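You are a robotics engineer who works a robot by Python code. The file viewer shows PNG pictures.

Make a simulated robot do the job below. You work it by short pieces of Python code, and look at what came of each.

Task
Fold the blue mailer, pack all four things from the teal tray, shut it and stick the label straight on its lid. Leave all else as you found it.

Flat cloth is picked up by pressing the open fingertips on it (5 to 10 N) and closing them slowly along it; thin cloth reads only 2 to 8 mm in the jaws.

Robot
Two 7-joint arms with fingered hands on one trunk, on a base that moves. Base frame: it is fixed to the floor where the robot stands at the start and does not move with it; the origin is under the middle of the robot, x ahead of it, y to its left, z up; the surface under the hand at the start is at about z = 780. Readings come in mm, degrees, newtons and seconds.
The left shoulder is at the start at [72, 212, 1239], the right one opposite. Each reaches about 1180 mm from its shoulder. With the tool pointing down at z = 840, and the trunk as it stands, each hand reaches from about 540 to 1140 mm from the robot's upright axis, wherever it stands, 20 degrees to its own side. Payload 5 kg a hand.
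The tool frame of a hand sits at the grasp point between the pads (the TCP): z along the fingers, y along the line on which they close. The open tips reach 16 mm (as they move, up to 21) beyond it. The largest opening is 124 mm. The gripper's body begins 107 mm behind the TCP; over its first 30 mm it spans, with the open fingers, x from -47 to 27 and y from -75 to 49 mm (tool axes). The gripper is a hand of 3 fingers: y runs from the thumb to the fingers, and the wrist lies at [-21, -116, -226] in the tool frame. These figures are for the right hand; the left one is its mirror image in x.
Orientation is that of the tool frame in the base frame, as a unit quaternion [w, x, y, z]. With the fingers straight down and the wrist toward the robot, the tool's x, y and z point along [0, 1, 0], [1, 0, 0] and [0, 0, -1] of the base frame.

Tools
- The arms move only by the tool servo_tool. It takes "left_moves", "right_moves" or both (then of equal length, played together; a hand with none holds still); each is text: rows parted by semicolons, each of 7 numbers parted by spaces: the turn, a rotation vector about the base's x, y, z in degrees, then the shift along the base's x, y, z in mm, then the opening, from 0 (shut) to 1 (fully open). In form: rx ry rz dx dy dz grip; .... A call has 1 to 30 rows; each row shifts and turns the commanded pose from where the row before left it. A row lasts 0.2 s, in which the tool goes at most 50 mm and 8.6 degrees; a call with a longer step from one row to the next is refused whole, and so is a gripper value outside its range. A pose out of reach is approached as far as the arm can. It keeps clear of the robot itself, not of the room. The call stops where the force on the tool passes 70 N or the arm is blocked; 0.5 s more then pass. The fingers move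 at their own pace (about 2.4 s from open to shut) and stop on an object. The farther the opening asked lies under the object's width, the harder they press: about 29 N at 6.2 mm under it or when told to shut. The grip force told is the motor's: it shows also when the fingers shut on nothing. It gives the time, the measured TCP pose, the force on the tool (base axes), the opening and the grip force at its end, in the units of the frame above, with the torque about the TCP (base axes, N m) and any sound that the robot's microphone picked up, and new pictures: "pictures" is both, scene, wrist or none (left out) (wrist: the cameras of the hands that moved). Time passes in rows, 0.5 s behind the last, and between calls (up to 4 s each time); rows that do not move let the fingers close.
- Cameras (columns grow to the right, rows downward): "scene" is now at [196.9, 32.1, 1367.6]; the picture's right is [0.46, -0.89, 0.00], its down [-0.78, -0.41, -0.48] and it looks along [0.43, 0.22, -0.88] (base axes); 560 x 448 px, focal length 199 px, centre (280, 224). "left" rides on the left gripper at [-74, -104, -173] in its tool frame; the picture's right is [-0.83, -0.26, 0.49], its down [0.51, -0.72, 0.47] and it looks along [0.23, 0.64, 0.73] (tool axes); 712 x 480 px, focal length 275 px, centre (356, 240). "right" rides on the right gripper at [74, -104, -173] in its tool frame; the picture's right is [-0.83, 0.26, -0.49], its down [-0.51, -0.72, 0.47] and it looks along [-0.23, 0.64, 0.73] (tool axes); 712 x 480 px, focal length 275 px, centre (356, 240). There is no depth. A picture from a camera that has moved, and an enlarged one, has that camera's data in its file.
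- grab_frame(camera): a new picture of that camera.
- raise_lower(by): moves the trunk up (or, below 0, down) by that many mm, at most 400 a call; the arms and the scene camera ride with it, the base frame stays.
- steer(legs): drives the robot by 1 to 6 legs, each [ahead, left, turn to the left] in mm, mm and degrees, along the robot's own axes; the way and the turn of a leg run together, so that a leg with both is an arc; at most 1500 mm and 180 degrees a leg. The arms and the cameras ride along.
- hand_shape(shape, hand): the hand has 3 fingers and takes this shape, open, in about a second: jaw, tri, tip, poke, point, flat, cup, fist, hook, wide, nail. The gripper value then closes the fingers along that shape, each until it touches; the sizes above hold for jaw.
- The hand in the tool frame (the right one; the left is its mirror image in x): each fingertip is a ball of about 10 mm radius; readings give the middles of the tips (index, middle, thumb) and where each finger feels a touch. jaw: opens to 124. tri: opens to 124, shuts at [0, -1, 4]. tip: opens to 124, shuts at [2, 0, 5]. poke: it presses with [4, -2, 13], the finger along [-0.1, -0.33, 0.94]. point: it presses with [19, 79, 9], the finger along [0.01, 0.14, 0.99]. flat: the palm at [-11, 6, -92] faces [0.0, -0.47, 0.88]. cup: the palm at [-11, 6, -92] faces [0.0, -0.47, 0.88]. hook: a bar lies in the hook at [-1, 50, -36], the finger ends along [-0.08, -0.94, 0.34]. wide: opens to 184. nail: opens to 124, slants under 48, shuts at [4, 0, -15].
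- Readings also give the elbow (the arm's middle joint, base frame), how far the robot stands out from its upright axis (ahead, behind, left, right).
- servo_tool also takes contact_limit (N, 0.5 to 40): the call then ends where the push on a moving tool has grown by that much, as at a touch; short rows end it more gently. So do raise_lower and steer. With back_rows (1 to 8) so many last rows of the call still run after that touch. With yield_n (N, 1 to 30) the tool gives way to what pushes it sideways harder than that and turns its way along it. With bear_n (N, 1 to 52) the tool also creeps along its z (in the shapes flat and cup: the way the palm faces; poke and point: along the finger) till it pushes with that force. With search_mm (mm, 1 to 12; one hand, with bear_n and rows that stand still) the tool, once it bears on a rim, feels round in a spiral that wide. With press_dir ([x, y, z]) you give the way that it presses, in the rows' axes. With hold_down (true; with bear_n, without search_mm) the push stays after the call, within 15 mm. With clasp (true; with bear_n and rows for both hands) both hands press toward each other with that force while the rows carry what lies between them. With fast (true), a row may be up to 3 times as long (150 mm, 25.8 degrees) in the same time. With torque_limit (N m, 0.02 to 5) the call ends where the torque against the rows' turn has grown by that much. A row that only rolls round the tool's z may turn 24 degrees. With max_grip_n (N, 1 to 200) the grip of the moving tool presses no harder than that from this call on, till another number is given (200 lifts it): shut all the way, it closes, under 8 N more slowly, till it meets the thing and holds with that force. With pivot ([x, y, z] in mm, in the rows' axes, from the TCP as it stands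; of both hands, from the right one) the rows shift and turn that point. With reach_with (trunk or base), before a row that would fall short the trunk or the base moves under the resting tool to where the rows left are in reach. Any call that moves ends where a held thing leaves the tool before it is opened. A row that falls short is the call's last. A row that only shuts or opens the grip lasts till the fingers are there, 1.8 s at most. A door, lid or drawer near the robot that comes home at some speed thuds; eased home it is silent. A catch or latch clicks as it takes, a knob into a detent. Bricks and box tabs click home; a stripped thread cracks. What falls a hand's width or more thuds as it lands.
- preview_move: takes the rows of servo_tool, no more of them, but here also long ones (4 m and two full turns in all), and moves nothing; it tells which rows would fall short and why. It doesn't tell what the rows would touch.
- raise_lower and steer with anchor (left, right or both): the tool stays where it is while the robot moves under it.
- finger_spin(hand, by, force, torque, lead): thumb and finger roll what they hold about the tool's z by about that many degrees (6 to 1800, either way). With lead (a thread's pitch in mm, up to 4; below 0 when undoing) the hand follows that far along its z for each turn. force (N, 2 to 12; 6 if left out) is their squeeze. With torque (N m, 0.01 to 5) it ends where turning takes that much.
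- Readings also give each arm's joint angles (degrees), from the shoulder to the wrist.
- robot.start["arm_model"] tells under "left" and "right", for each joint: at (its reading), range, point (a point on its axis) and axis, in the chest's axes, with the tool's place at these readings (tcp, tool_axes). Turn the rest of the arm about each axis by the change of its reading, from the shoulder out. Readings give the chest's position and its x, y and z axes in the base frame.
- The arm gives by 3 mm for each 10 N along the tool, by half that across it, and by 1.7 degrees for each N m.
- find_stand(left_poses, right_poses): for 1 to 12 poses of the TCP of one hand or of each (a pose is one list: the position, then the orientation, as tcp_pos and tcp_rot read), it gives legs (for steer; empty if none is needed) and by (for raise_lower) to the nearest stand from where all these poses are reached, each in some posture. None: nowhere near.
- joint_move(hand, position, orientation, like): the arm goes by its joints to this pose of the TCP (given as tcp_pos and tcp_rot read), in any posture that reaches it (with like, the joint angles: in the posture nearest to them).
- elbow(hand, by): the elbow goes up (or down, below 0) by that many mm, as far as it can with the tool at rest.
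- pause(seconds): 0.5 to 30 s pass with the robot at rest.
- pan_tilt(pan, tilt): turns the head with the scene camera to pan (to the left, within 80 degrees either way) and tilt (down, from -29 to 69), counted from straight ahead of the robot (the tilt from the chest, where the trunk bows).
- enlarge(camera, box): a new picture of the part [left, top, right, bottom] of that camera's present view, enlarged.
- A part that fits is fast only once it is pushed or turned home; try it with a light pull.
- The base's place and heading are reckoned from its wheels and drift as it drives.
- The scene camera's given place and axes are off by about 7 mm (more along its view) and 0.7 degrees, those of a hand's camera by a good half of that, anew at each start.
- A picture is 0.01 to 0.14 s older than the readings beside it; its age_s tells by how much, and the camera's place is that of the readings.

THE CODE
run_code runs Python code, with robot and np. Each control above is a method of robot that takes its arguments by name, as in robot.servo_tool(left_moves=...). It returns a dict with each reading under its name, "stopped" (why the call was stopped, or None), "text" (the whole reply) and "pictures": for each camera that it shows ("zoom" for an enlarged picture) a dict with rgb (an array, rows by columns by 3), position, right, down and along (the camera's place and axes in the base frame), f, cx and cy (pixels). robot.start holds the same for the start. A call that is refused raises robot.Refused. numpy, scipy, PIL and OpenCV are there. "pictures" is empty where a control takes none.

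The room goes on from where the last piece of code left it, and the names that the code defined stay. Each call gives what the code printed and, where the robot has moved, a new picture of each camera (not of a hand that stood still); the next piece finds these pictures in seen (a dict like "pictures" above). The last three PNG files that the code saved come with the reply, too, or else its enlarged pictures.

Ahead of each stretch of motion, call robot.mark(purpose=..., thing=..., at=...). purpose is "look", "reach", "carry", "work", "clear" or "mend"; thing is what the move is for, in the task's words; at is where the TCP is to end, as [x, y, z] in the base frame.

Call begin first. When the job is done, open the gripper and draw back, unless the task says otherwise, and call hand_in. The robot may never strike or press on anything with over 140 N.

Request:
begin()

```text
The code runs in /workdir/runs/start0.
clock: 0.0
left_tcp_pos: [505.3, 409.7, 936.0]
left_tcp_rot: [0.0, 0.707, 0.707, 0.0]
left_wrist_force: [0.5, 0.5, 0.3]
left_ft_torque: [0.03, -0.02, 0.0]
left_opening: 123.7
left_gripper_force: 0.1
left_shape: jaw
left_fingertips: [[-9.3, 71.0, 3.3], [16.1, 72.3, 5.4], [0.0, -72.2, 1.4]]
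left_joint angles: [18.0, 43.9, 23.3, 138.6, 46.7, -93.6, 19.4]
left_elbow: [48.4, 551.4, 906.5]
right_tcp_pos: [702.5, -148.5, 904.2]
right_tcp_rot: [0.0, 0.707, 0.707, 0.0]
right_wrist_force: [0.3, 0.4, -0.2]
right_ft_torque: [0.02, 0.0, 0.01]
right_opening: 123.6
right_gripper_force: 0.1
right_shape: jaw
right_fingertips: [[8.7, 71.1, 3.7], [-15.9, 72.7, 4.7], [-0.4, -72.0, 2.0]]
right_joint angles: [51.5, 13.5, -15.0, 119.3, 9.6, -103.2, 20.0]
right_elbow: [294.9, -315.1, 827.8]
trunk travel left (down, up): [-434.0, 130.0]
robot x, y, heading: [-2.4, 0.6, -0.2]
stands out: [798.0, 260.0, 647.0, 390.0]
chest position: [53.4, 1.5, 1247.7]
chest axes: [[0.8897, 0.0, -0.4566], [0.0, 1.0, 0.0], [0.4566, 0.0, 0.8897]]
head pan, tilt: [27.6, 61.2]
at 0 s; pictures: scene, right, left
```

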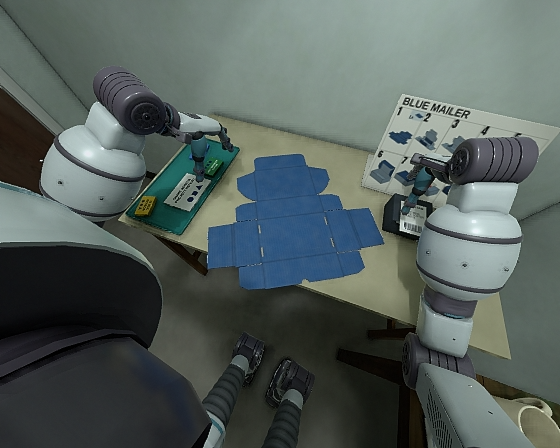

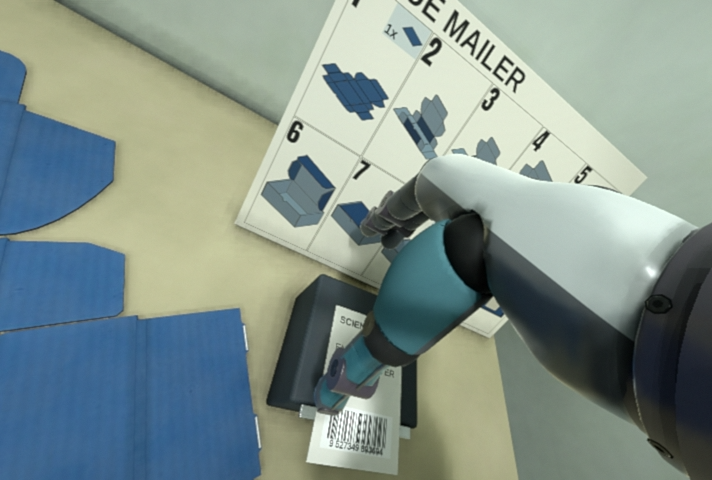

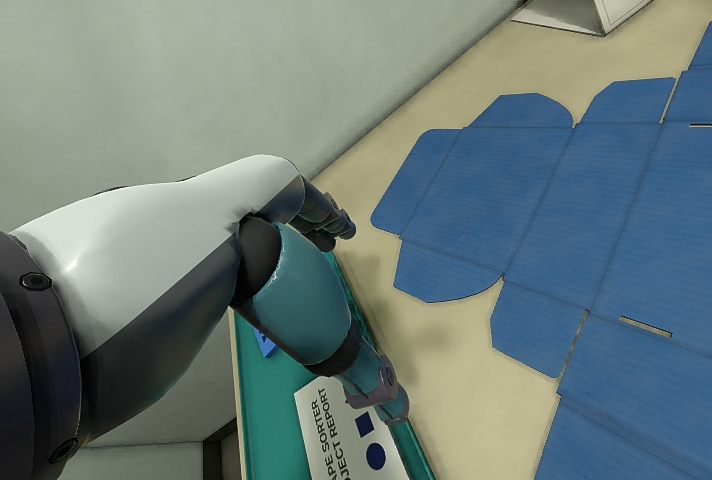

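```python
from PIL import Image
print(robot.start.keys())
for k,v in robot.start['pictures'].items():
    print(k,{a:b for a,b in v.items() if a!='rgb'})
print(robot.start['arm_model'])
def save(p,name):
    Image.fromarray(p['rgb']).save(name)
r=robot.enlarge(camera='scene',box=[350,80,560,250]); save(r['pictures']['zoom'],'a.png'); print(r['text']); print(r['pictures']['zoom']['rgb'].shape)
r=robot.enlarge(camera='scene',box=[195,140,395,300]); save(r['pictures']['zoom'],'b.png')
r=robot.enlarge(camera='scene',box=[115,125,255,245]); save(r['pictures']['zoom'],'c.png')
```

```text
dict_keys(['stopped', 'text', 'clock', 'left_tcp_pos', 'left_tcp_rot', 'left_wrist_force', 'left_ft_torque', 'left_opening', 'left_gripper_force', 'left_shape', 'left_fingertips', 'left_joint angles', 'left_elbow', 'right_tcp_pos', 'right_tcp_rot', 'right_wrist_force', 'right_ft_torque', 'right_opening', 'right_gripper_force', 'right_shape', 'right_fingertips', 'right_joint angles', 'right_elbow', 'trunk travel left (down, up)', 'robot x, y, heading', 'stands out', 'chest position', 'chest axes', 'head pan, tilt', 'pictures', 'arm_model'])
scene {'position': array([ 196.9,   32.1, 1367.6]), 'right': array([ 0.4639, -0.8859,  0.    ]), 'down': array([-0.7764, -0.4065, -0.4816]), 'along': array([ 0.4266,  0.2234, -0.8764]), 'f': 199.0, 'cx': 280.0, 'cy': 224.0, 'age_s': 0.047}
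right {'position': array([ 597.5,  -75. , 1078.1]), 'right': array([ 0.2611, -0.8306,  0.4918]), 'down': array([-0.7223, -0.5061, -0.4714]), 'along': array([ 0.6405, -0.2321, -0.732 ]), 'f': 274.9, 'cx': 356.0, 'cy': 240.0, 'age_s': 0.04}
left {'position': array([ 400.9,  335.7, 1110.9]), 'right': array([-0.2607, -0.8308, -0.4917]), 'down': array([-0.7215,  0.5061, -0.4725]), 'along': array([ 0.6415,  0.2316, -0.7313]), 'f': 274.9, 'cx': 356.0, 'cy': 240.0, 'age_s': 0.035}
{'left': {'at': [18.0, 43.9, 23.32, 138.65, 46.75, -93.61, 19.44], 'range': [[-66.0, 170.0], [-23.0, 147.0], [-147.0, 147.0], [2.0, 144.0], [-164.0, 164.0], [-115.0, 115.0], [-172.0, 172.0]], 'point': [[20.0, 127.9, 0.0], [20.0, 211.7, 0.0], [51.9, 311.2, -98.4], [154.8, 553.7, -308.3], [231.4, 530.9, -186.3], [337.6, 431.2, 76.3], [387.1, 431.2, 52.3]], 'axis': [[0.0, -1.0, 0.0], [0.9511, 0.0, 0.309], [-0.2226, -0.6934, 0.6853], [0.5733, -0.6617, -0.4832], [-0.3538, 0.332, -0.8744], [-0.1454, -0.943, -0.2992], [-0.8998, 0.0004, 0.4362]], 'slides': [False, False, False, False, False, False, False], 'tcp': [543.5, 409.8, -71.6], 'tool_axes': [[0.0003, 1.0, -0.0003], [0.8899, -0.0001, 0.4561], [0.4561, -0.0004, -0.8899]]}, 'right': {'at': [51.52, 13.46, -15.0, 119.29, 9.62, -103.23, 20.04], 'range': [[-66.0, 170.0], [-23.0, 147.0], [-147.0, 147.0], [2.0, 144.0], [-164.0, 164.0], [-115.0, 115.0], [-172.0, 172.0]], 'point': [[20.0, -128.0, 0.0], [20.0, -211.7, 0.0], [129.3, -245.1, -86.9], [407.5, -314.0, -263.7], [470.0, -269.8, -139.6], [527.9, -169.7, 137.5], [577.4, -169.7, 113.5]], 'axis': [[0.0, -1.0, 0.0], [-0.6222, 0.0, -0.7828], [0.7613, -0.2327, -0.6052], [-0.0149, -0.9394, 0.3425], [0.1929, 0.3334, 0.9229], [0.1493, -0.9395, 0.3082], [0.8999, -0.0001, -0.4361]], 'slides': [False, False, False, False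, False, False, False], 'tcp': [733.8, -148.3, -10.3], 'tool_axes': [[0.0002, 1.0, 0.0001], [0.8899, -0.0002, 0.4563], [0.4563, 0.0, -0.8899]]}}
2.64 times; it has an f, cx and cy of its own
(448, 560, 3)
at 0 s; pictures: a.png, b.png, c.png
```

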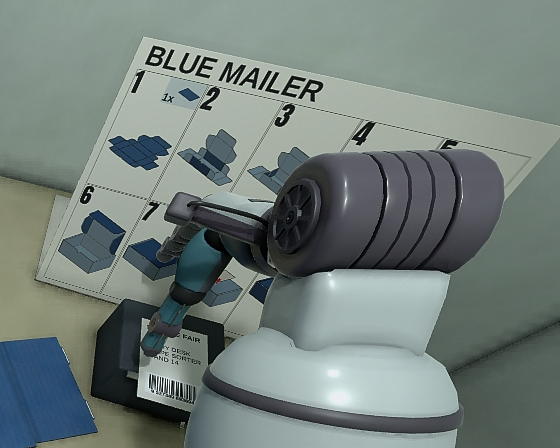

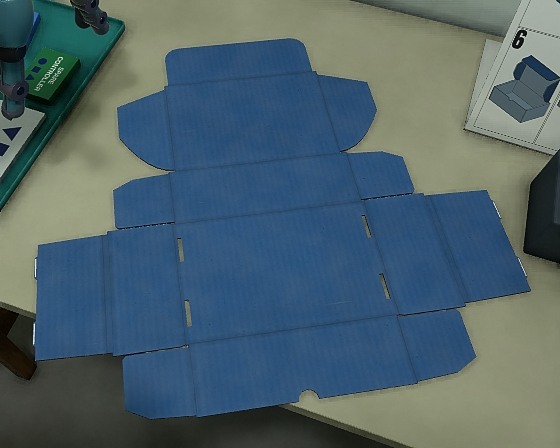

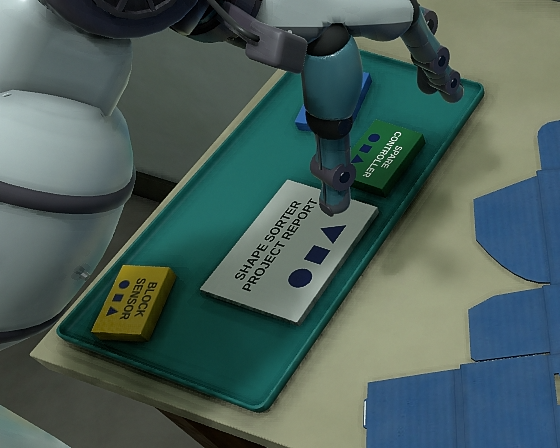

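```python
r=robot.enlarge(camera='right',box=[300,0,560,175]); save(r['pictures']['zoom'],'a.png'); print(r['text']); 
r=robot.enlarge(camera='right',box=[230,100,460,290]); save(r['pictures']['zoom'],'b.png')
r=robot.enlarge(camera='right',box=[220,260,500,480]); save(r['pictures']['zoom'],'c.png')
```

```text
2.74 times; it has an f, cx and cy of its own
at 0 s; pictures: a.png, b.png, c.png
```

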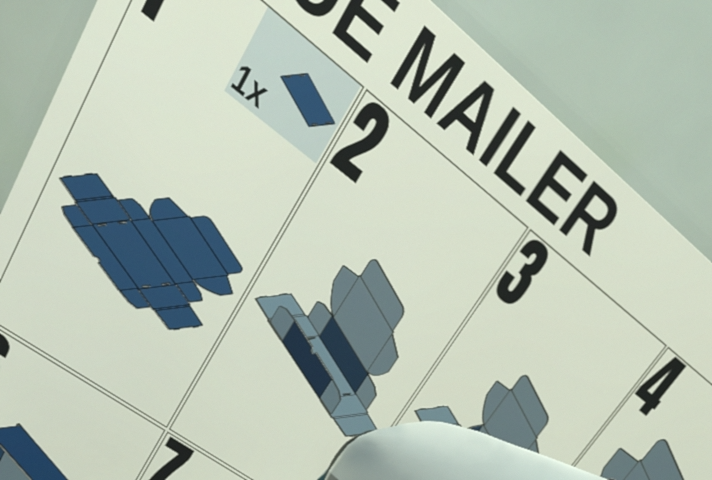

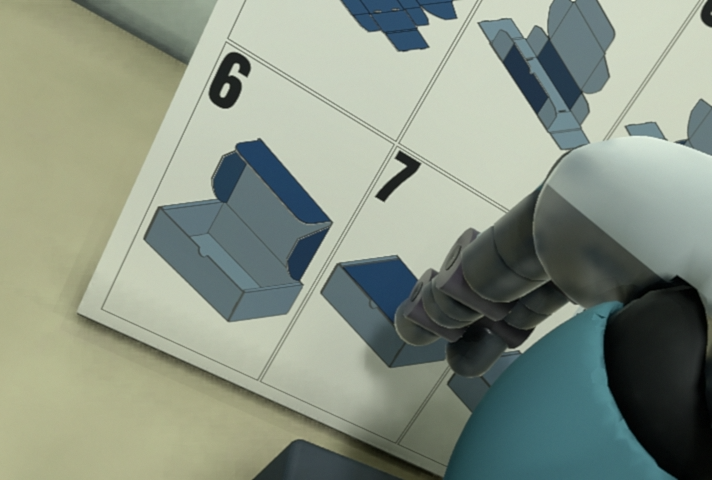

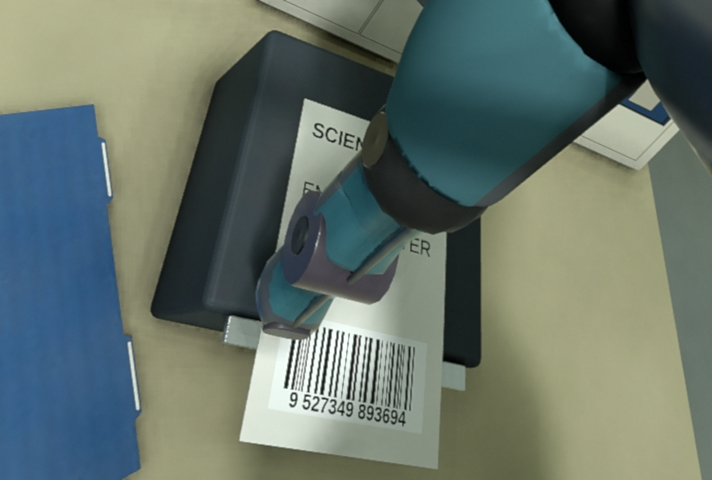

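```python
r=robot.enlarge(camera='scene',box=[380,100,470,172]); save(r['pictures']['zoom'],'a.png'); print(r['text']); 
r=robot.enlarge(camera='scene',box=[360,140,450,212]); save(r['pictures']['zoom'],'b.png')
r=robot.enlarge(camera='right',box=[380,70,500,165]); save(r['pictures']['zoom'],'c.png')
```

```text
6.22 times; it has an f, cx and cy of its own
at 0 s; pictures: a.png, b.png, c.png
```

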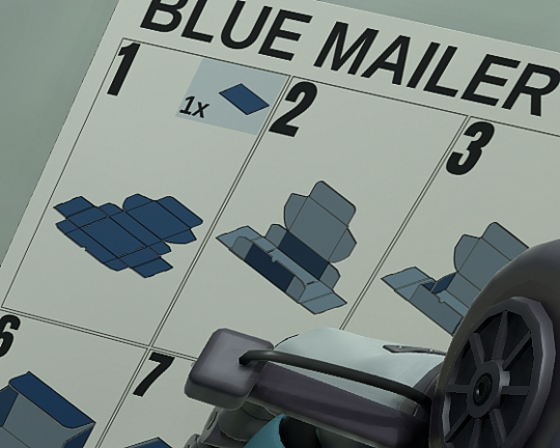

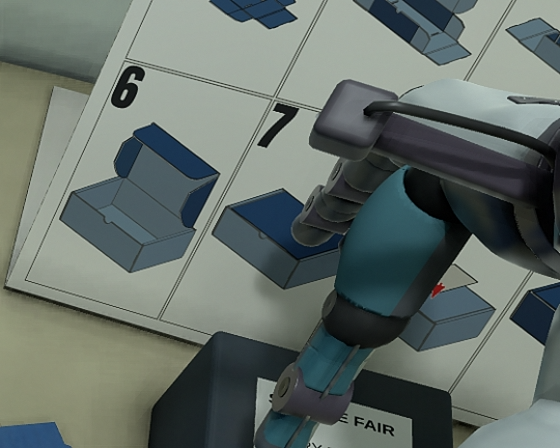

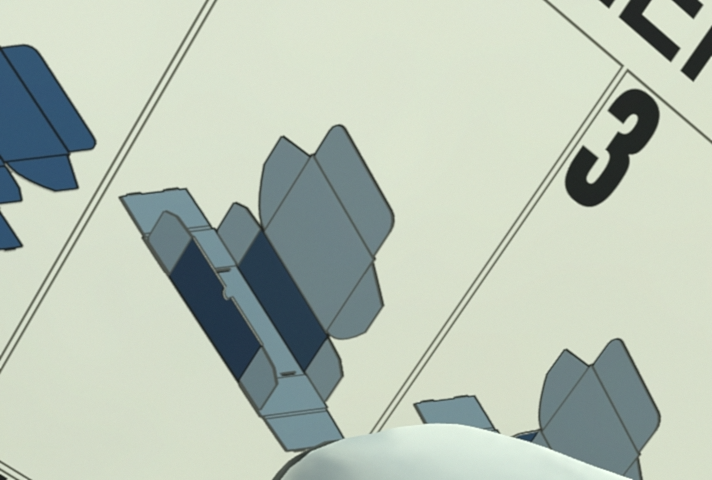

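```python
import cv2
from scipy.spatial.transform import Rotation as Rot
def proj(p,P):
    P=np.asarray(P,float); d=P-p['position']
    z=d@p['along']
    return np.stack([p['cx']+p['f']*(d@p['right'])/z, p['cy']+p['f']*(d@p['down'])/z],-1)
def ray(p,u,v):
    d=np.array(p['along'])+(u-p['cx'])/p['f']*np.array(p['right'])+(v-p['cy'])/p['f']*np.array(p['down'])
    return d/np.linalg.norm(d)
def back(p,u,v,z):
    d=ray(p,u,v); t=(z-p['position'][2])/d[2]; return p['position']+t*d
def tri(obs):
    A=np.zeros((3,3));b=np.zeros(3)
    for p,u,v in obs:
        d=ray(p,u,v); M=np.eye(3)-np.outer(d,d); A+=M; b+=M@p['position']
    X=np.linalg.solve(A,b)
    return X,[np.linalg.norm(np.cross(X-p['position'],ray(p,u,v))) for p,u,v in obs]
def tiles(cam,box,step):
    out=[]
    W,H=(560,448) if cam=='scene' else (712,480)
    w=step; h=step*H/W
    y=box[1]
    while y<box[3]:
        x=box[0]
        while x<box[2]:
            x0=min(x,W-w); y0=min(y,H-h)
            r=robot.enlarge(camera=cam,box=[int(x0),int(y0),int(x0+w),int(y0+h)])
            out.append(r['pictures']['zoom'])
            x+=w*0.9
        y+=h*0.9
    return out
def ortho(ps,O,ex,ey,nu,nv,s):
    # pixel (i,j) -> O + i*s*ex + j*s*ey
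    I,J=np.meshgrid(np.arange(nu),np.arange(nv))
    P=np.asarray(O,float)+I[...,None]*s*np.asarray(ex,float)+J[...,None]*s*np.asarray(ey,float)
    img=np.zeros((nv,nu,3),np.uint8)
    for p in ps:
        uv=proj(p,P).astype(np.float32)
        H,W=p['rgb'].shape[:2]
        m=(uv[...,0]>1)&(uv[...,0]<W-2)&(uv[...,1]>1)&(uv[...,1]<H-2)&(((P-p['position'])@p['along'])>0)
        w=cv2.remap(p['rgb'],uv[...,0]-0.5,uv[...,1]-0.5,cv2.INTER_LINEAR)
        img[m]=w[m]
    return img
T0=tiles('scene',[115,105,450,310],110)
print(len(T0))
img=ortho([robot.start['pictures']['scene']]+T0,[900,750,780],[0,-1,0],[-1,0,0],1100,700,1.0)
Image.fromarray(img).save('a.png')
L0=tiles('left',[230,0,712,480],200)
R0=tiles('right',[0,0,520,480],200)
img=ortho(L0,[900,750,780],[0,-1,0],[-1,0,0],1100,700,1.0);Image.fromarray(img).save('b.png')
img=ortho(R0,[900,750,780],[0,-1,0],[-1,0,0],1100,700,1.0);Image.fromarray(img).save('c.png')
```

```text
12
at 0 s; pictures: a.png, b.png, c.png
```

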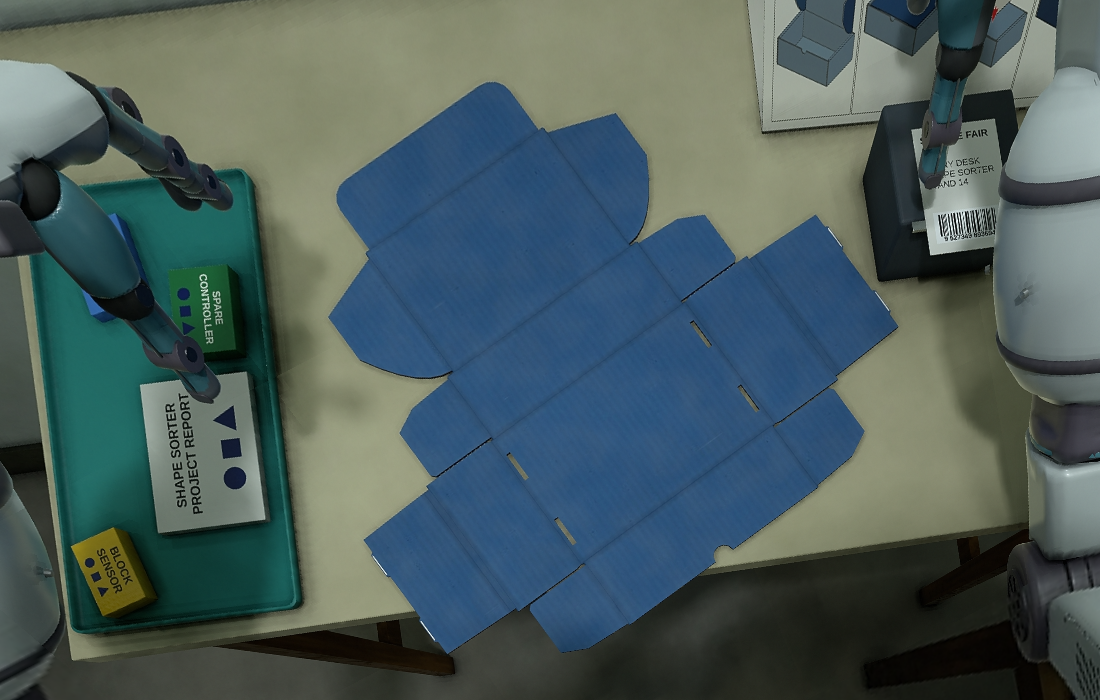

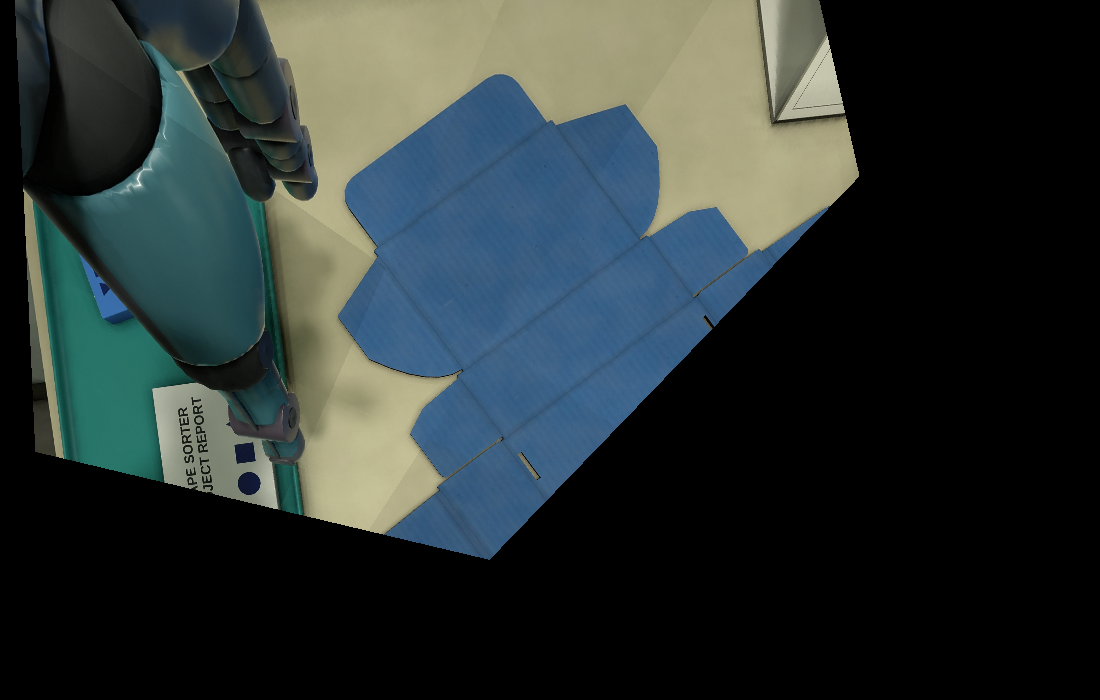

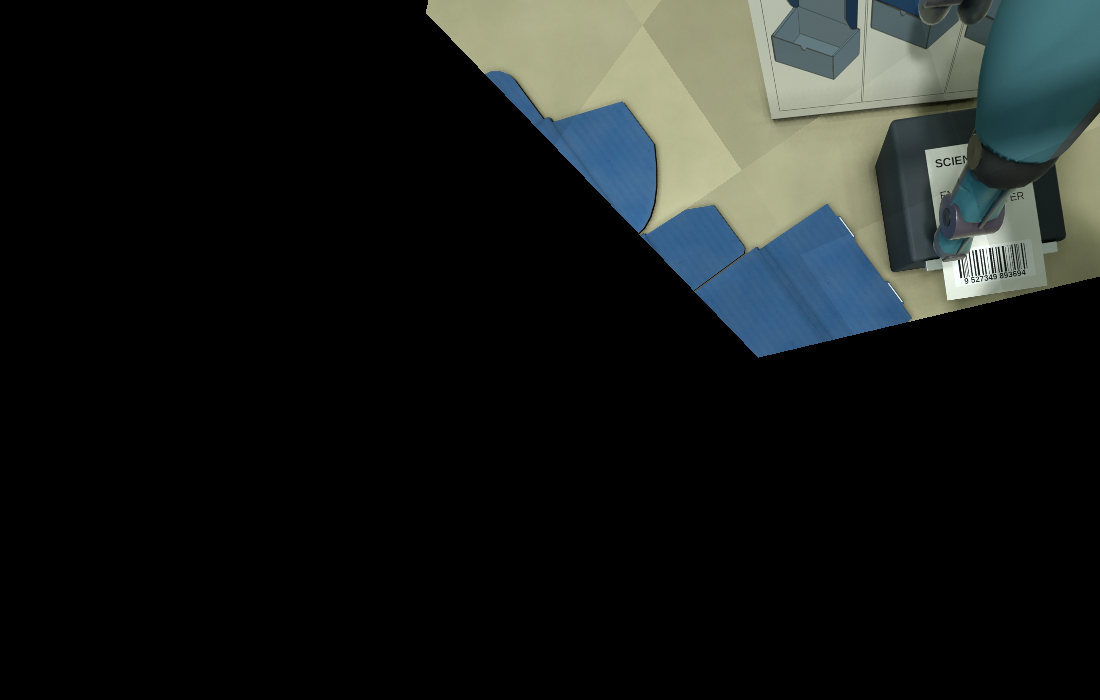

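```python
from PIL import ImageDraw
T0=tiles('scene',[195,145,395,300],80)
th=np.radians(35.7)
ev=np.array([np.cos(th),np.sin(th),0]); eu=np.array([np.sin(th),-np.cos(th),0])
C=np.array([900-431.5,750-635.3,782])
def boxview(ps,C,eu,ev,u0,u1,v0,v1,s,name,grid=50):
    img=ortho(ps,C+u0*eu+v1*ev,eu,-ev,int((u1-u0)/s),int((v1-v0)/s),s)
    im=Image.fromarray(img); d=ImageDraw.Draw(im)
    if grid:
        for u in range(int(np.ceil(u0/grid))*grid,int(u1),grid):
            x=(u-u0)/s; d.line([x,0,x,8],fill='red'); d.text((x+2,8),str(u),fill='red')
            for v in range(int(np.ceil(v0/grid))*grid,int(v1),grid):
                y=(v1-v)/s; d.line([x-3,y,x+3,y],fill='red'); d.line([x,y-3,x,y+3],fill='red')
        for v in range(int(np.ceil(v0/grid))*grid,int(v1),grid):
            y=(v1-v)/s; d.text((2,y),str(v),fill='red')
    im.save(name); return img
I0=boxview(T0,C,eu,ev,-300,300,-170,400,0.5,'a.png')
```

```text
at 0 s; pictures: a.png
```

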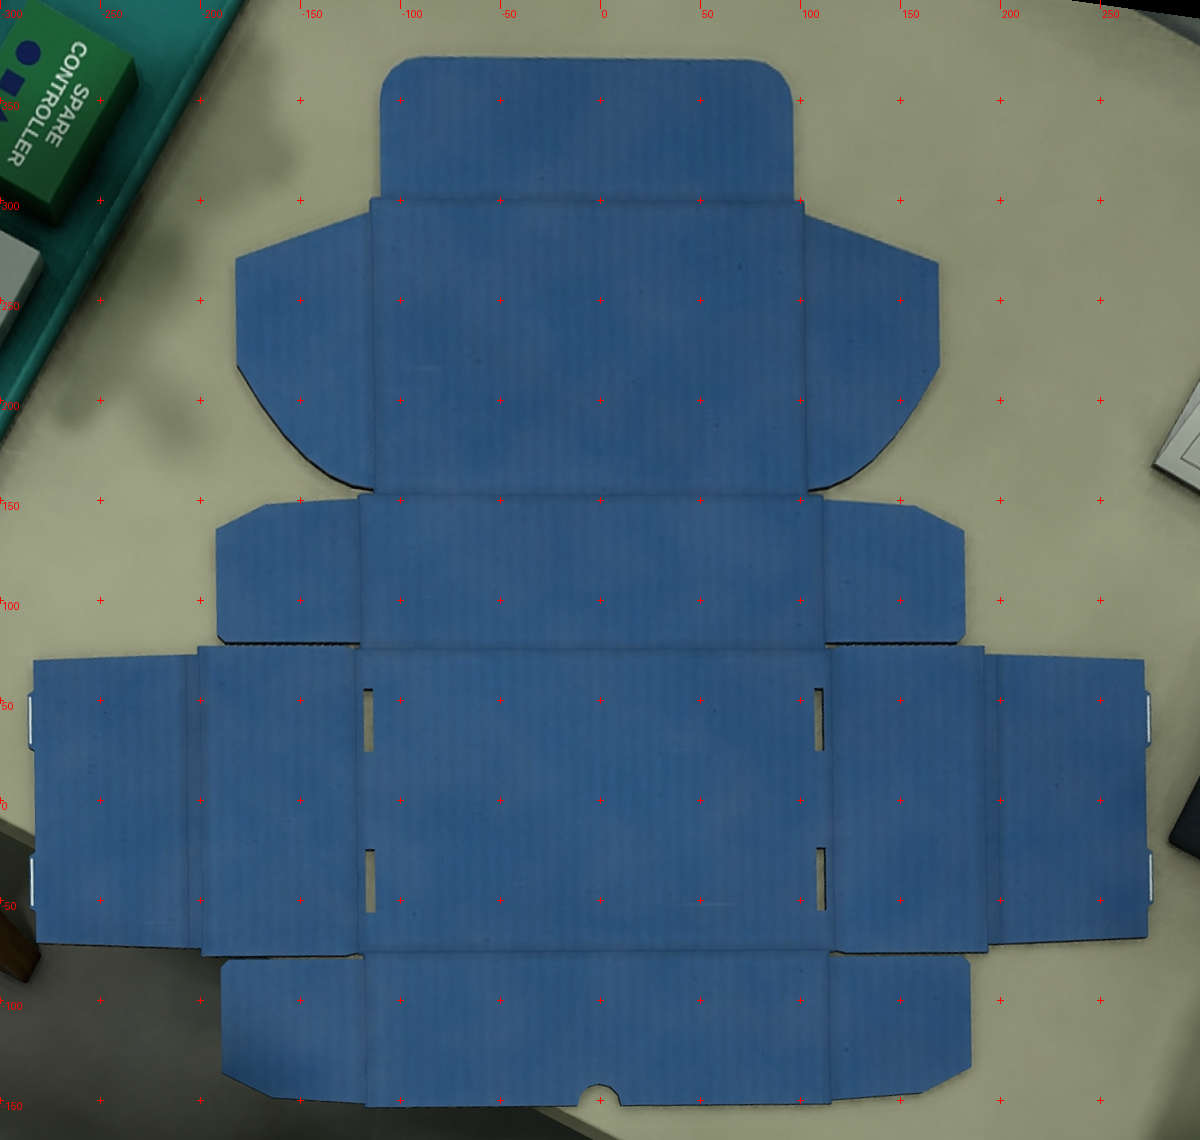

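```python
r=robot.enlarge(camera='left',box=[360,190,520,320]); save(r['pictures']['zoom'],'a.png')
r=robot.enlarge(camera='right',box=[90,230,290,380]); save(r['pictures']['zoom'],'b.png')
r=robot.enlarge(camera='left',box=[470,270,700,425]); save(r['pictures']['zoom'],'c.png')
```

```text
at 0 s; pictures: a.png, b.png, c.png
```

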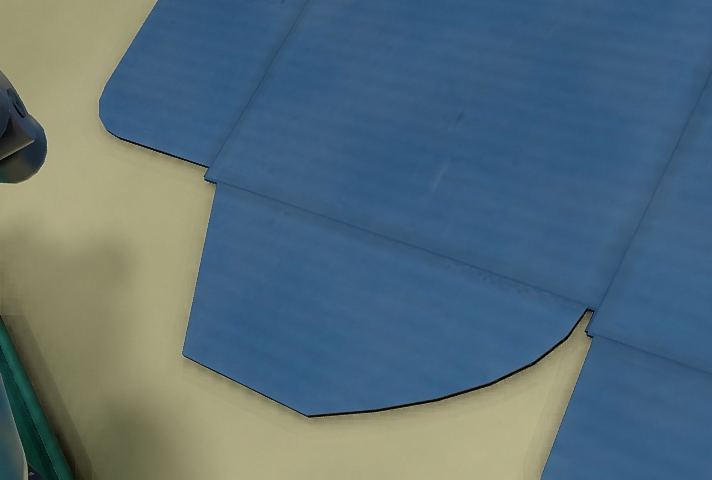

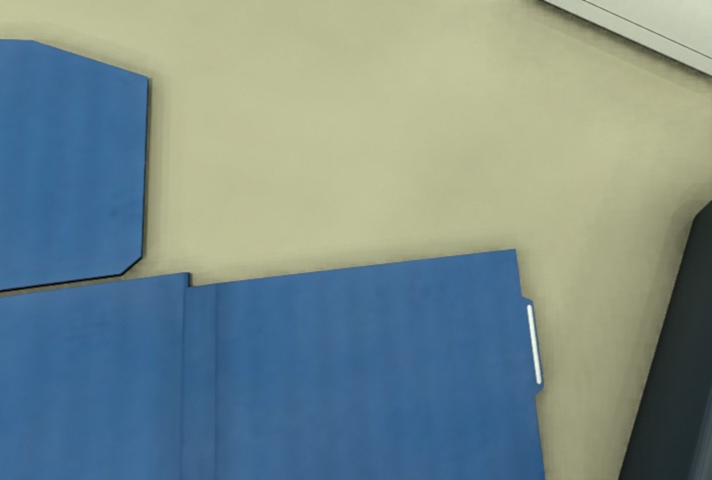

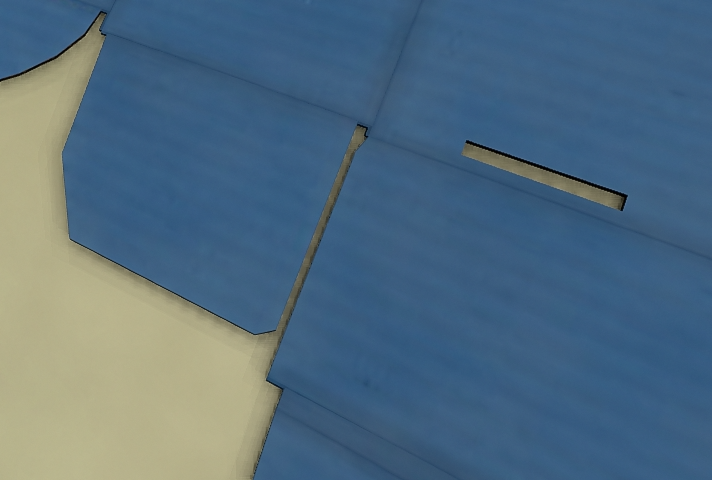

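```python
r=robot.enlarge(camera='left',box=[270,150,450,270]); save(r['pictures']['zoom'],'a.png')
r=robot.enlarge(camera='left',box=[290,320,470,440]); save(r['pictures']['zoom'],'b.png')
r=robot.enlarge(camera='scene',box=[130,85,250,190]); save(r['pictures']['zoom'],'c.png')
AM=robot.start['arm_model']
def fk(side,q):
    m=AM[side]; R=np.eye(3); t=np.zeros(3); pts=[]; axs=[]
    for i in range(7):
        p=np.array(m['point'][i]); a=np.array(m['axis'][i]); a=a/np.linalg.norm(a)
        pts.append(R@p+t); axs.append(R@a)
        Ri=Rot.from_rotvec(a*np.radians(q[i]-m['at'][i])).as_matrix()
        t=R@(p-Ri@p)+t; R=R@Ri
    return R@np.array(m['tcp'])+t, R@np.array(m['tool_axes']).T, np.array(pts), np.array(axs)
for s in ['left','right']:
    p,R,pts,axs=fk(s,AM[s]['at'])
    print(s,[np.round(R.T@(x-p),1) for x in pts[3:]],np.round(R.T@axs[6],3), np.round(R.T@axs[5],3))
import inspect
print([m for m in dir(robot) if not m.startswith('_')])
```

```text
left [array([ 143.9, -453.9,   33.3]), array([ 121. , -330.1,  -40.3]), array([  21.3, -115.8, -225.5]), array([  21.3,  -82.7, -181.6])] [-0.    -0.602 -0.799] [-0.943 -0.266  0.2  ]
right [array([-165.8, -406. ,   76.6]), array([-121.6, -293.7,   -5.3]), array([ -21.4, -115.8, -225.5]), array([ -21.4,  -82.7, -181.5])] [0.    0.602 0.799] [-0.939  0.274 -0.206]
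['Refused', 'start']
at 0 s; pictures: a.png, b.png, c.png
```

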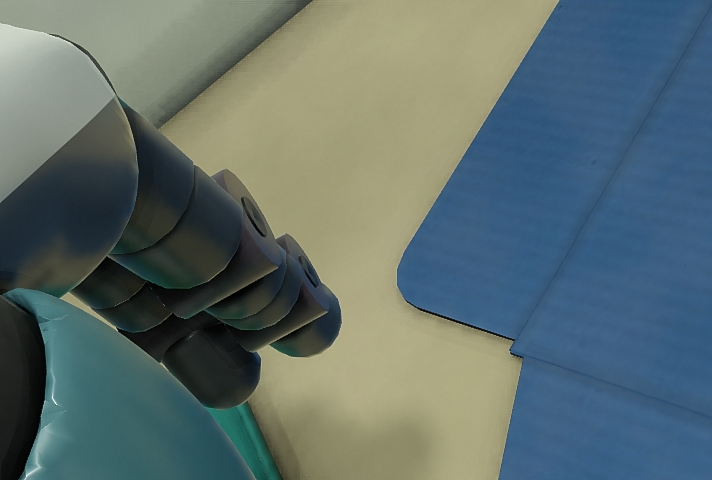

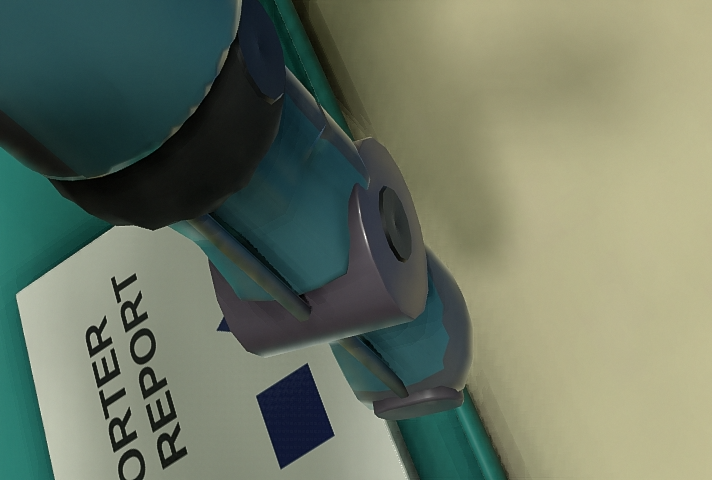

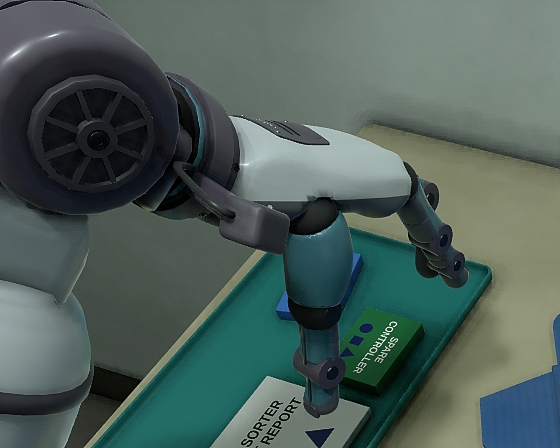

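```python
from scipy.optimize import least_squares
from skimage import measure
```

```text
Traceback (most recent call last):
  File "code8", line 3, in <module>
    from skimage import measure
ModuleNotFoundError: No module named 'skimage'
at 0 s; pictures: none, as the robot has not moved
```

```python
from scipy.optimize import least_squares
def bluemask(rgb):
    a=rgb.astype(float); 
    return ((a[...,2]-a[...,0])>28)&((a[...,2]-a[...,1])>14)&(a[...,2]>70)
def edgepts(p,step=4):
    m=bluemask(p['rgb']).astype(np.uint8)
    m=cv2.morphologyEx(m,cv2.MORPH_OPEN,np.ones((3,3),np.uint8))
    cs,_=cv2.findContours(m,cv2.RETR_LIST,cv2.CHAIN_APPROX_NONE)
    H,W=m.shape; out=[]
    for c in cs:
        c=c[:,0,:]
        if len(c)<60: continue
        k=(c[:,0]>3)&(c[:,0]<W-4)&(c[:,1]>3)&(c[:,1]<H-4)
        out.append(c[k][::step]+0.5)
    if not out: return np.zeros((0,2))
    c=np.concatenate(out)
    return np.stack([(c[:,0]-p['cx'])/p['f'],(c[:,1]-p['cy'])/p['f']],1)
def camR(p): return np.stack([p['right'],p['down'],p['along']],1)
def corr(p,e):
    q=dict(p); R=camR(p); R2=R@Rot.from_rotvec(np.radians(e[3:6])).as_matrix()
    q['position']=p['position']+R@e[:3]; q['right'],q['down'],q['along']=R2.T
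    return q
def bp(p,n,z):
    d=np.c_[n,np.ones(len(n))]@camR(p).T
    return p['position']+d*((z-p['position'][2])/d[:,2])[:,None]
names=['a','b','wo','wi','bi0','bi1','fw','fH','eL','bH','lw','lL','fl','tw','tL']
d0=dict(a=118.5,b=76.5,wo=196.5,wi=277.5,bi0=73,bi1=70.5,fw=116,fH=153.5,eL=187,bH=153,lw=108.3,lL=300,fl=175.5,tw=103.2,tL=371)
def segs(d):
    S=[]
    for s in (-1,1):
        for t in (-1,1):
            S.append([(s*(d['wo']+4),t*d['bi0']),(s*(d['wi']-3),t*d['bi1'])])
            S.append([(s*d['eL'],t*86),(s*d['eL'],t*132)])
            S.append([(s*d['wi'],t*58),(s*d['wi'],t*68)])
        S.append([(s*d['wi'],-20),(s*d['wi'],20)])
        S.append([(s*15,-d['fH']),(s*110,-d['fH'])])
        S.append([(s*d['fl'],222),(s*d['fl'],265)])
        S.append([(s*d['tw'],304),(s*d['tw'],347)])
    S.append([(-80,d['tL']),(80,d['tL'])])
    return np.array(S,float)
E={k:np.concatenate([edgepts(p) for p in ps]) for k,ps in [('scene',T0),('left',L0),('right',R0)]}
P0={k:robot.start['pictures'][k] for k in E}
def toBox(P,pose):
    c,s=np.cos(np.radians(pose[2])),np.sin(np.radians(pose[2])); d=P[...,:2]-pose[:2]
    return np.stack([d[...,0]*s-d[...,1]*c,d[...,0]*c+d[...,1]*s],-1)
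def assign(q,S,tol):
    a=S[:,0][None]; d=(S[:,1]-S[:,0])[None]; L=np.linalg.norm(d,axis=2)
    t=((q[:,None]-a)*d).sum(2)/L**2
    n=np.abs(((q[:,None]-a)[...,0]*d[...,1]-(q[:,None]-a)[...,1]*d[...,0])/L)
    n[(t<0)|(t>1)]=1e9
    j=n.argmin(1); k=n.min(1)<tol
    return k,j[k]
def sd(q,S):
    d=S[:,1]-S[:,0]; return ((q-S[:,0])[:,0]*d[:,1]-(q-S[:,0])[:,1]*d[:,0])/np.linalg.norm(d,axis=1)
free=['wi','bi0','bi1','fH','eL','fl','tw','tL']
x=np.r_[472,107,35.9,782,[d0[k] for k in free],np.zeros(18)]
def unpack(x):
    d=dict(d0); d.update(zip(free,x[4:12])); return x[:3],x[3],d,dict(zip(['scene','left','right'],x[12:].reshape(3,6)))
for tol in [14,8,4,2,1.5]:
    pose,z,d,e=unpack(x); A={}
    for k in E:
        A[k]=assign(toBox(bp(corr(P0[k],e[k]),E[k],z),pose),segs(d),tol)
    def res(x):
        pose,z,d,e=unpack(x); S=segs(d); r=[]
        for k in E:
            m,j=A[k]; r.append(sd(toBox(bp(corr(P0[k],e[k]),E[k][m],z),pose),S[j])/1.0)
        r.append([(z-782)/2]); r.append(e['scene']/np.array([4,4,6,.4,.4,.4]))
        for k in ['left','right']: r.append(e[k]/np.array([2.2,2.2,3,.22,.22,.22]))
        return np.concatenate(r)
    s=least_squares(res,x,loss='soft_l1',f_scale=1.5); x=s.x
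    print(tol,[A[k][0].sum() for k in E],np.std(s.fun[:-19]))
pose,z,d,e=unpack(x); print(pose,z,{k:round(v,1) for k,v in d.items()}); print({k:v.round(2) for k,v in e.items()})
CE=e
def frame(pose,z=782):
    t=np.radians(pose[2]); return np.array([pose[0],pose[1],z]),np.array([np.sin(t),-np.cos(t),0]),np.array([np.cos(t),np.sin(t),0])
C,eu,ev=frame(pose,z)
I0=boxview([corr(p,CE['scene']) for p in T0],C,eu,ev,-300,300,-170,400,0.5,'a.png')
```

```text
14 [np.int64(601), np.int64(613), np.int64(286)] 0.8190552389897591
8 [np.int64(620), np.int64(601), np.int64(280)] 0.13843058303106548
4 [np.int64(621), np.int64(612), np.int64(284)] 0.14005881558738295
2 [np.int64(621), np.int64(612), np.int64(284)] 0.1400588205604079
1.5 [np.int64(621), np.int64(612), np.int64(284)] 0.14005880207411242
[472.56949879 107.55667593  36.45097143] 782.7596095710126 {'a': 118.5, 'b': 76.5, 'wo': 196.5, 'wi': np.float64(280.4), 'bi0': np.float64(73.3), 'bi1': np.float64(70.4), 'fw': 116, 'fH': np.float64(153.6), 'eL': np.float64(188.9), 'bH': 153, 'lw': 108.3, 'lL': 300, 'fl': np.float64(177.5), 'tw': np.float64(104.2), 'tL': np.float64(374.3)}
{'scene': array([-0.25,  3.6 , -4.39,  0.36,  0.9 , -0.58]), 'left': array([-0.06, -0.62,  2.02,  0.27, -0.11, -0.03]), 'right': array([-0.67,  0.08,  0.35,  0.01, -0.01, -0.01])}
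at 0 s; pictures: a.png
```

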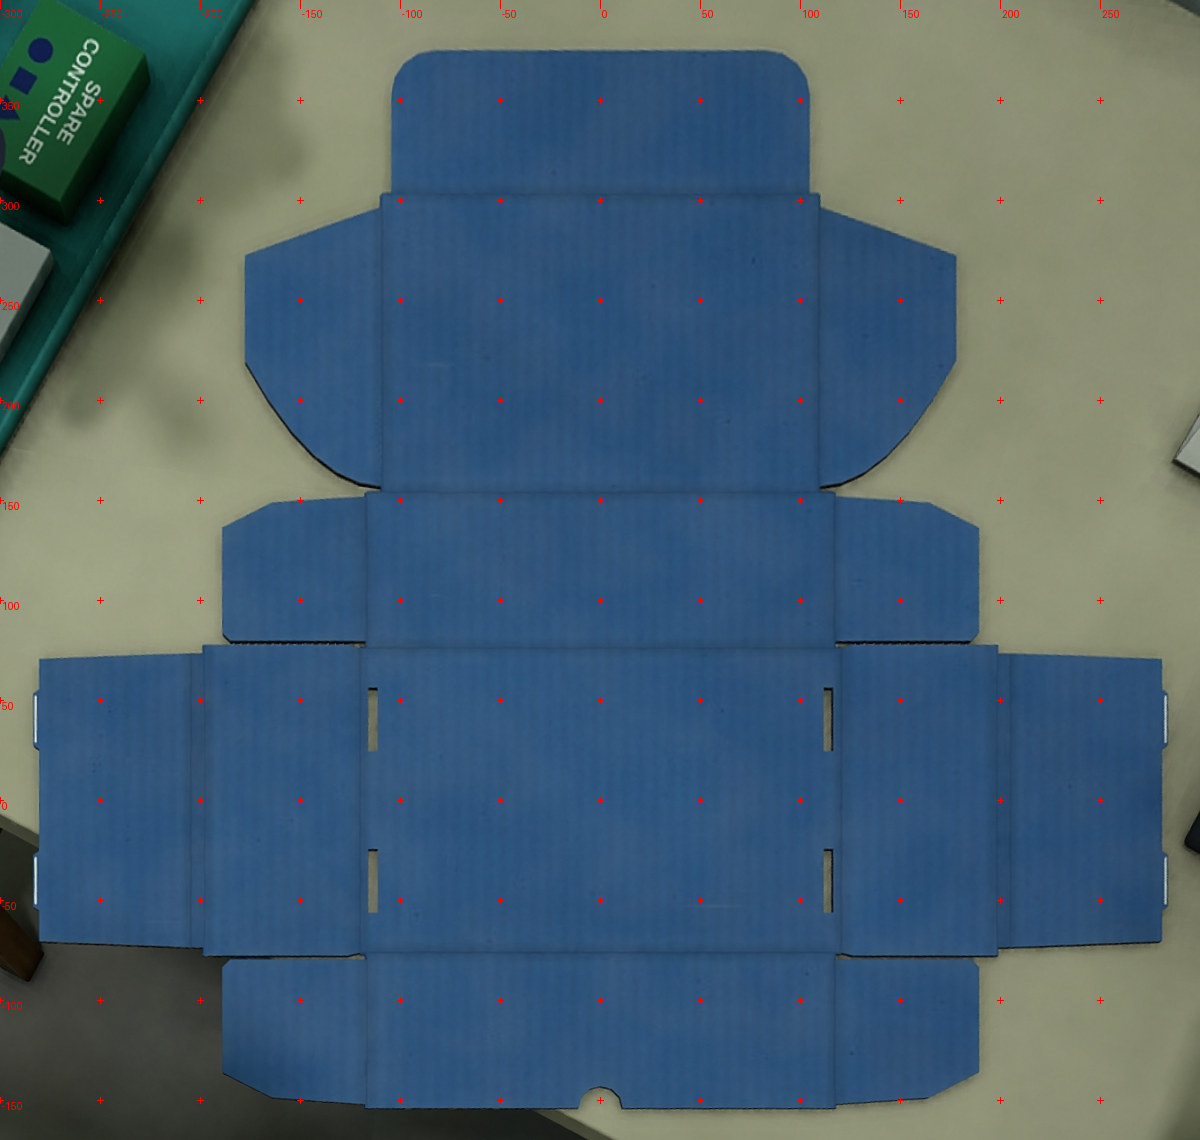

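```python
def ctiles(cam,box,step): return [corr(p,CE[cam]) for p in tiles(cam,box,step)]
TA=ctiles('scene',[110,95,530,370],120)
def topview(ps,x0,x1,y0,y1,z,s,name,grid=100):
    img=ortho(ps,[x1,y1,z],[0,-1,0],[-1,0,0],int((y1-y0)/s),int((x1-x0)/s),s)
    im=Image.fromarray(img); d=ImageDraw.Draw(im)
    for y in range(int(np.ceil(y0/grid))*grid,int(y1),grid):
        i=(y1-y)/s; d.text((i+2,2),str(y),fill='red')
        for x in range(int(np.ceil(x0/grid))*grid,int(x1),grid):
            j=(x1-x)/s; d.line([i-3,j,i+3,j],fill='red'); d.line([i,j-3,i,j+3],fill='red')
    for x in range(int(np.ceil(x0/grid))*grid,int(x1),grid):
        d.text((2,(x1-x)/s),str(x),fill='red')
    im.save(name); return img
S0=corr(P0['scene'],CE['scene'])
_=topview([S0]+TA,100,1200,-700,900,781,1.25,'a.png')
_=topview([S0],-600,1000,-1200,1000,0,2.5,'b.png',200)
r=robot.enlarge(camera='scene',box=[180,270,400,446]); save(r['pictures']['zoom'],'c.png')
```

```text
at 0 s; pictures: a.png, b.png, c.png
```

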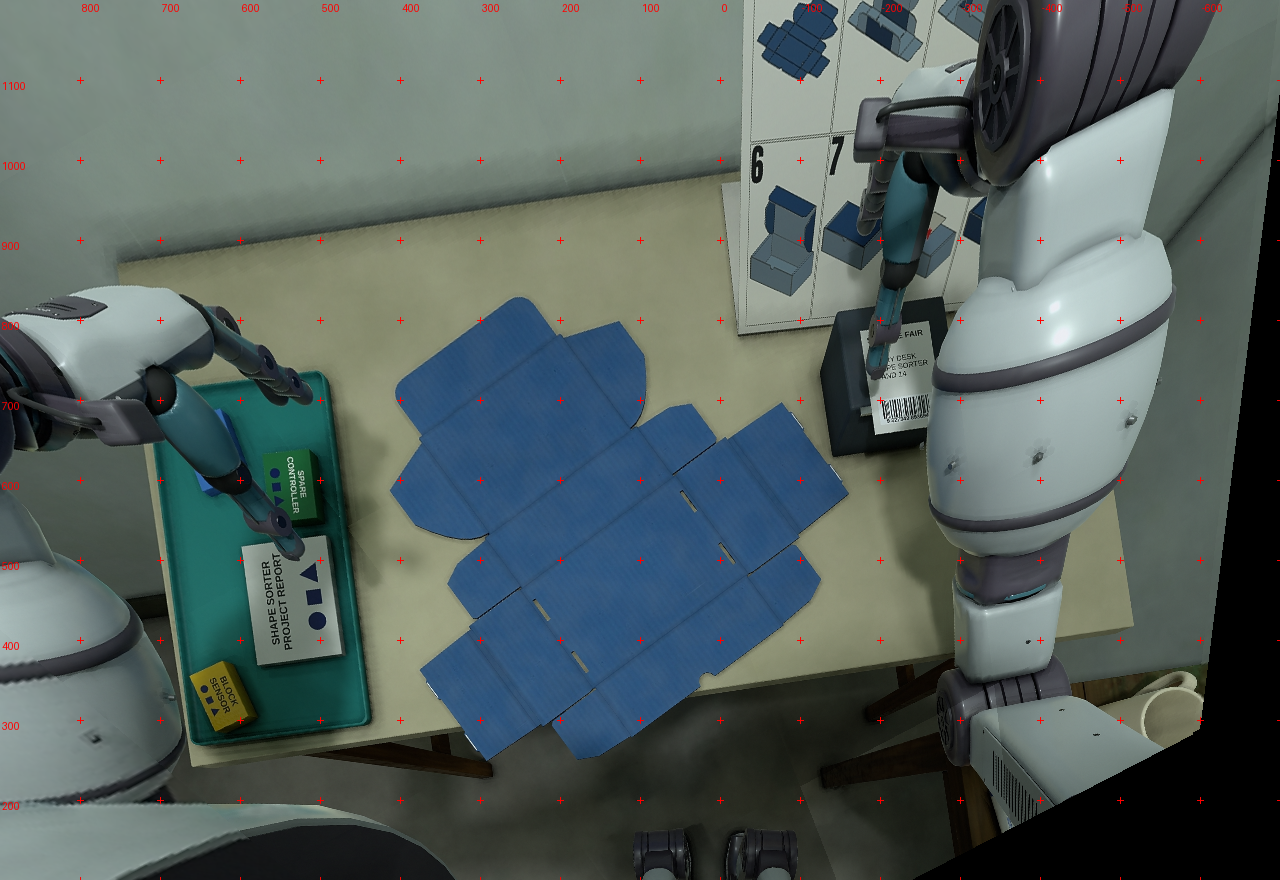

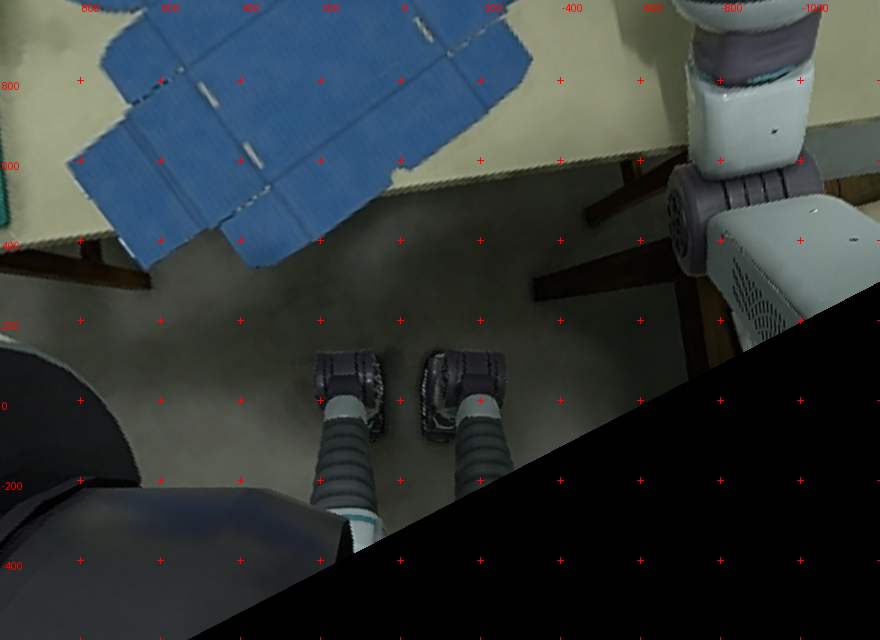

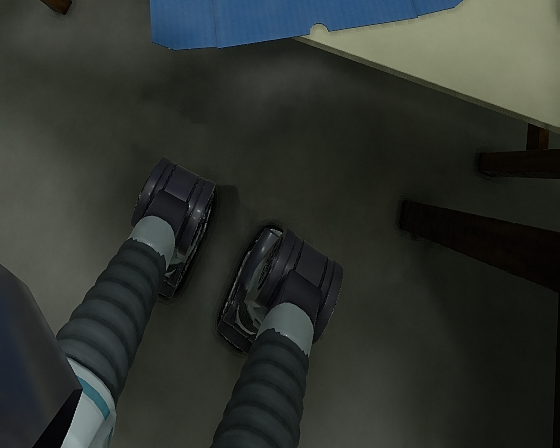

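```python
robot.mark(purpose='look',thing='free floor beside the table',at=[702,-148,904])
r=robot.pan_tilt(pan=-70,tilt=55)
print(r['text'])
SR=corr(r['pictures']['scene'],CE['scene'])
_=topview([S0,SR],-1000,1000,-1600,600,0,2.5,'b.png',200)
```

```text
clock: 2.1
left_tcp_pos: [505.3, 409.7, 936.0]
left_tcp_rot: [0.0, 0.707, 0.707, 0.0]
left_wrist_force: [0.8, -0.6, 0.0]
left_ft_torque: [0.03, 0.0, 0.04]
left_opening: 123.7
left_gripper_force: 0.0
left_shape: jaw
left_fingertips: [[-9.3, 71.0, 3.3], [16.1, 72.3, 5.4], [0.0, -72.2, 1.4]]
left_joint angles: [18.0, 43.9, 23.3, 138.6, 46.7, -93.6, 19.4]
left_elbow: [48.4, 551.4, 906.5]
right_tcp_pos: [702.5, -148.6, 904.2]
right_tcp_rot: [0.0, 0.707, 0.707, 0.0]
right_wrist_force: [1.1, 1.0, -0.7]
right_ft_torque: [0.01, -0.01, -0.01]
right_opening: 123.8
right_gripper_force: 0.1
right_shape: jaw
right_fingertips: [[8.7, 71.1, 3.7], [-15.9, 72.7, 4.7], [-0.4, -72.0, 2.0]]
right_joint angles: [51.5, 13.5, -15.0, 119.3, 9.6, -103.2, 20.0]
right_elbow: [294.9, -315.1, 827.8]
trunk travel left (down, up): [-434.0, 130.0]
robot x, y, heading: [-2.4, 0.6, -0.2]
stands out: [798.0, 260.0, 647.0, 390.0]
chest position: [53.4, 1.5, 1247.7]
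chest axes: [[0.8897, 0.0, -0.4566], [0.0, 1.0, 0.0], [0.4566, 0.0, 0.8897]]
head pan, tilt: [-70.1, 54.9]
at 2 s; pictures: scene, b.png
```

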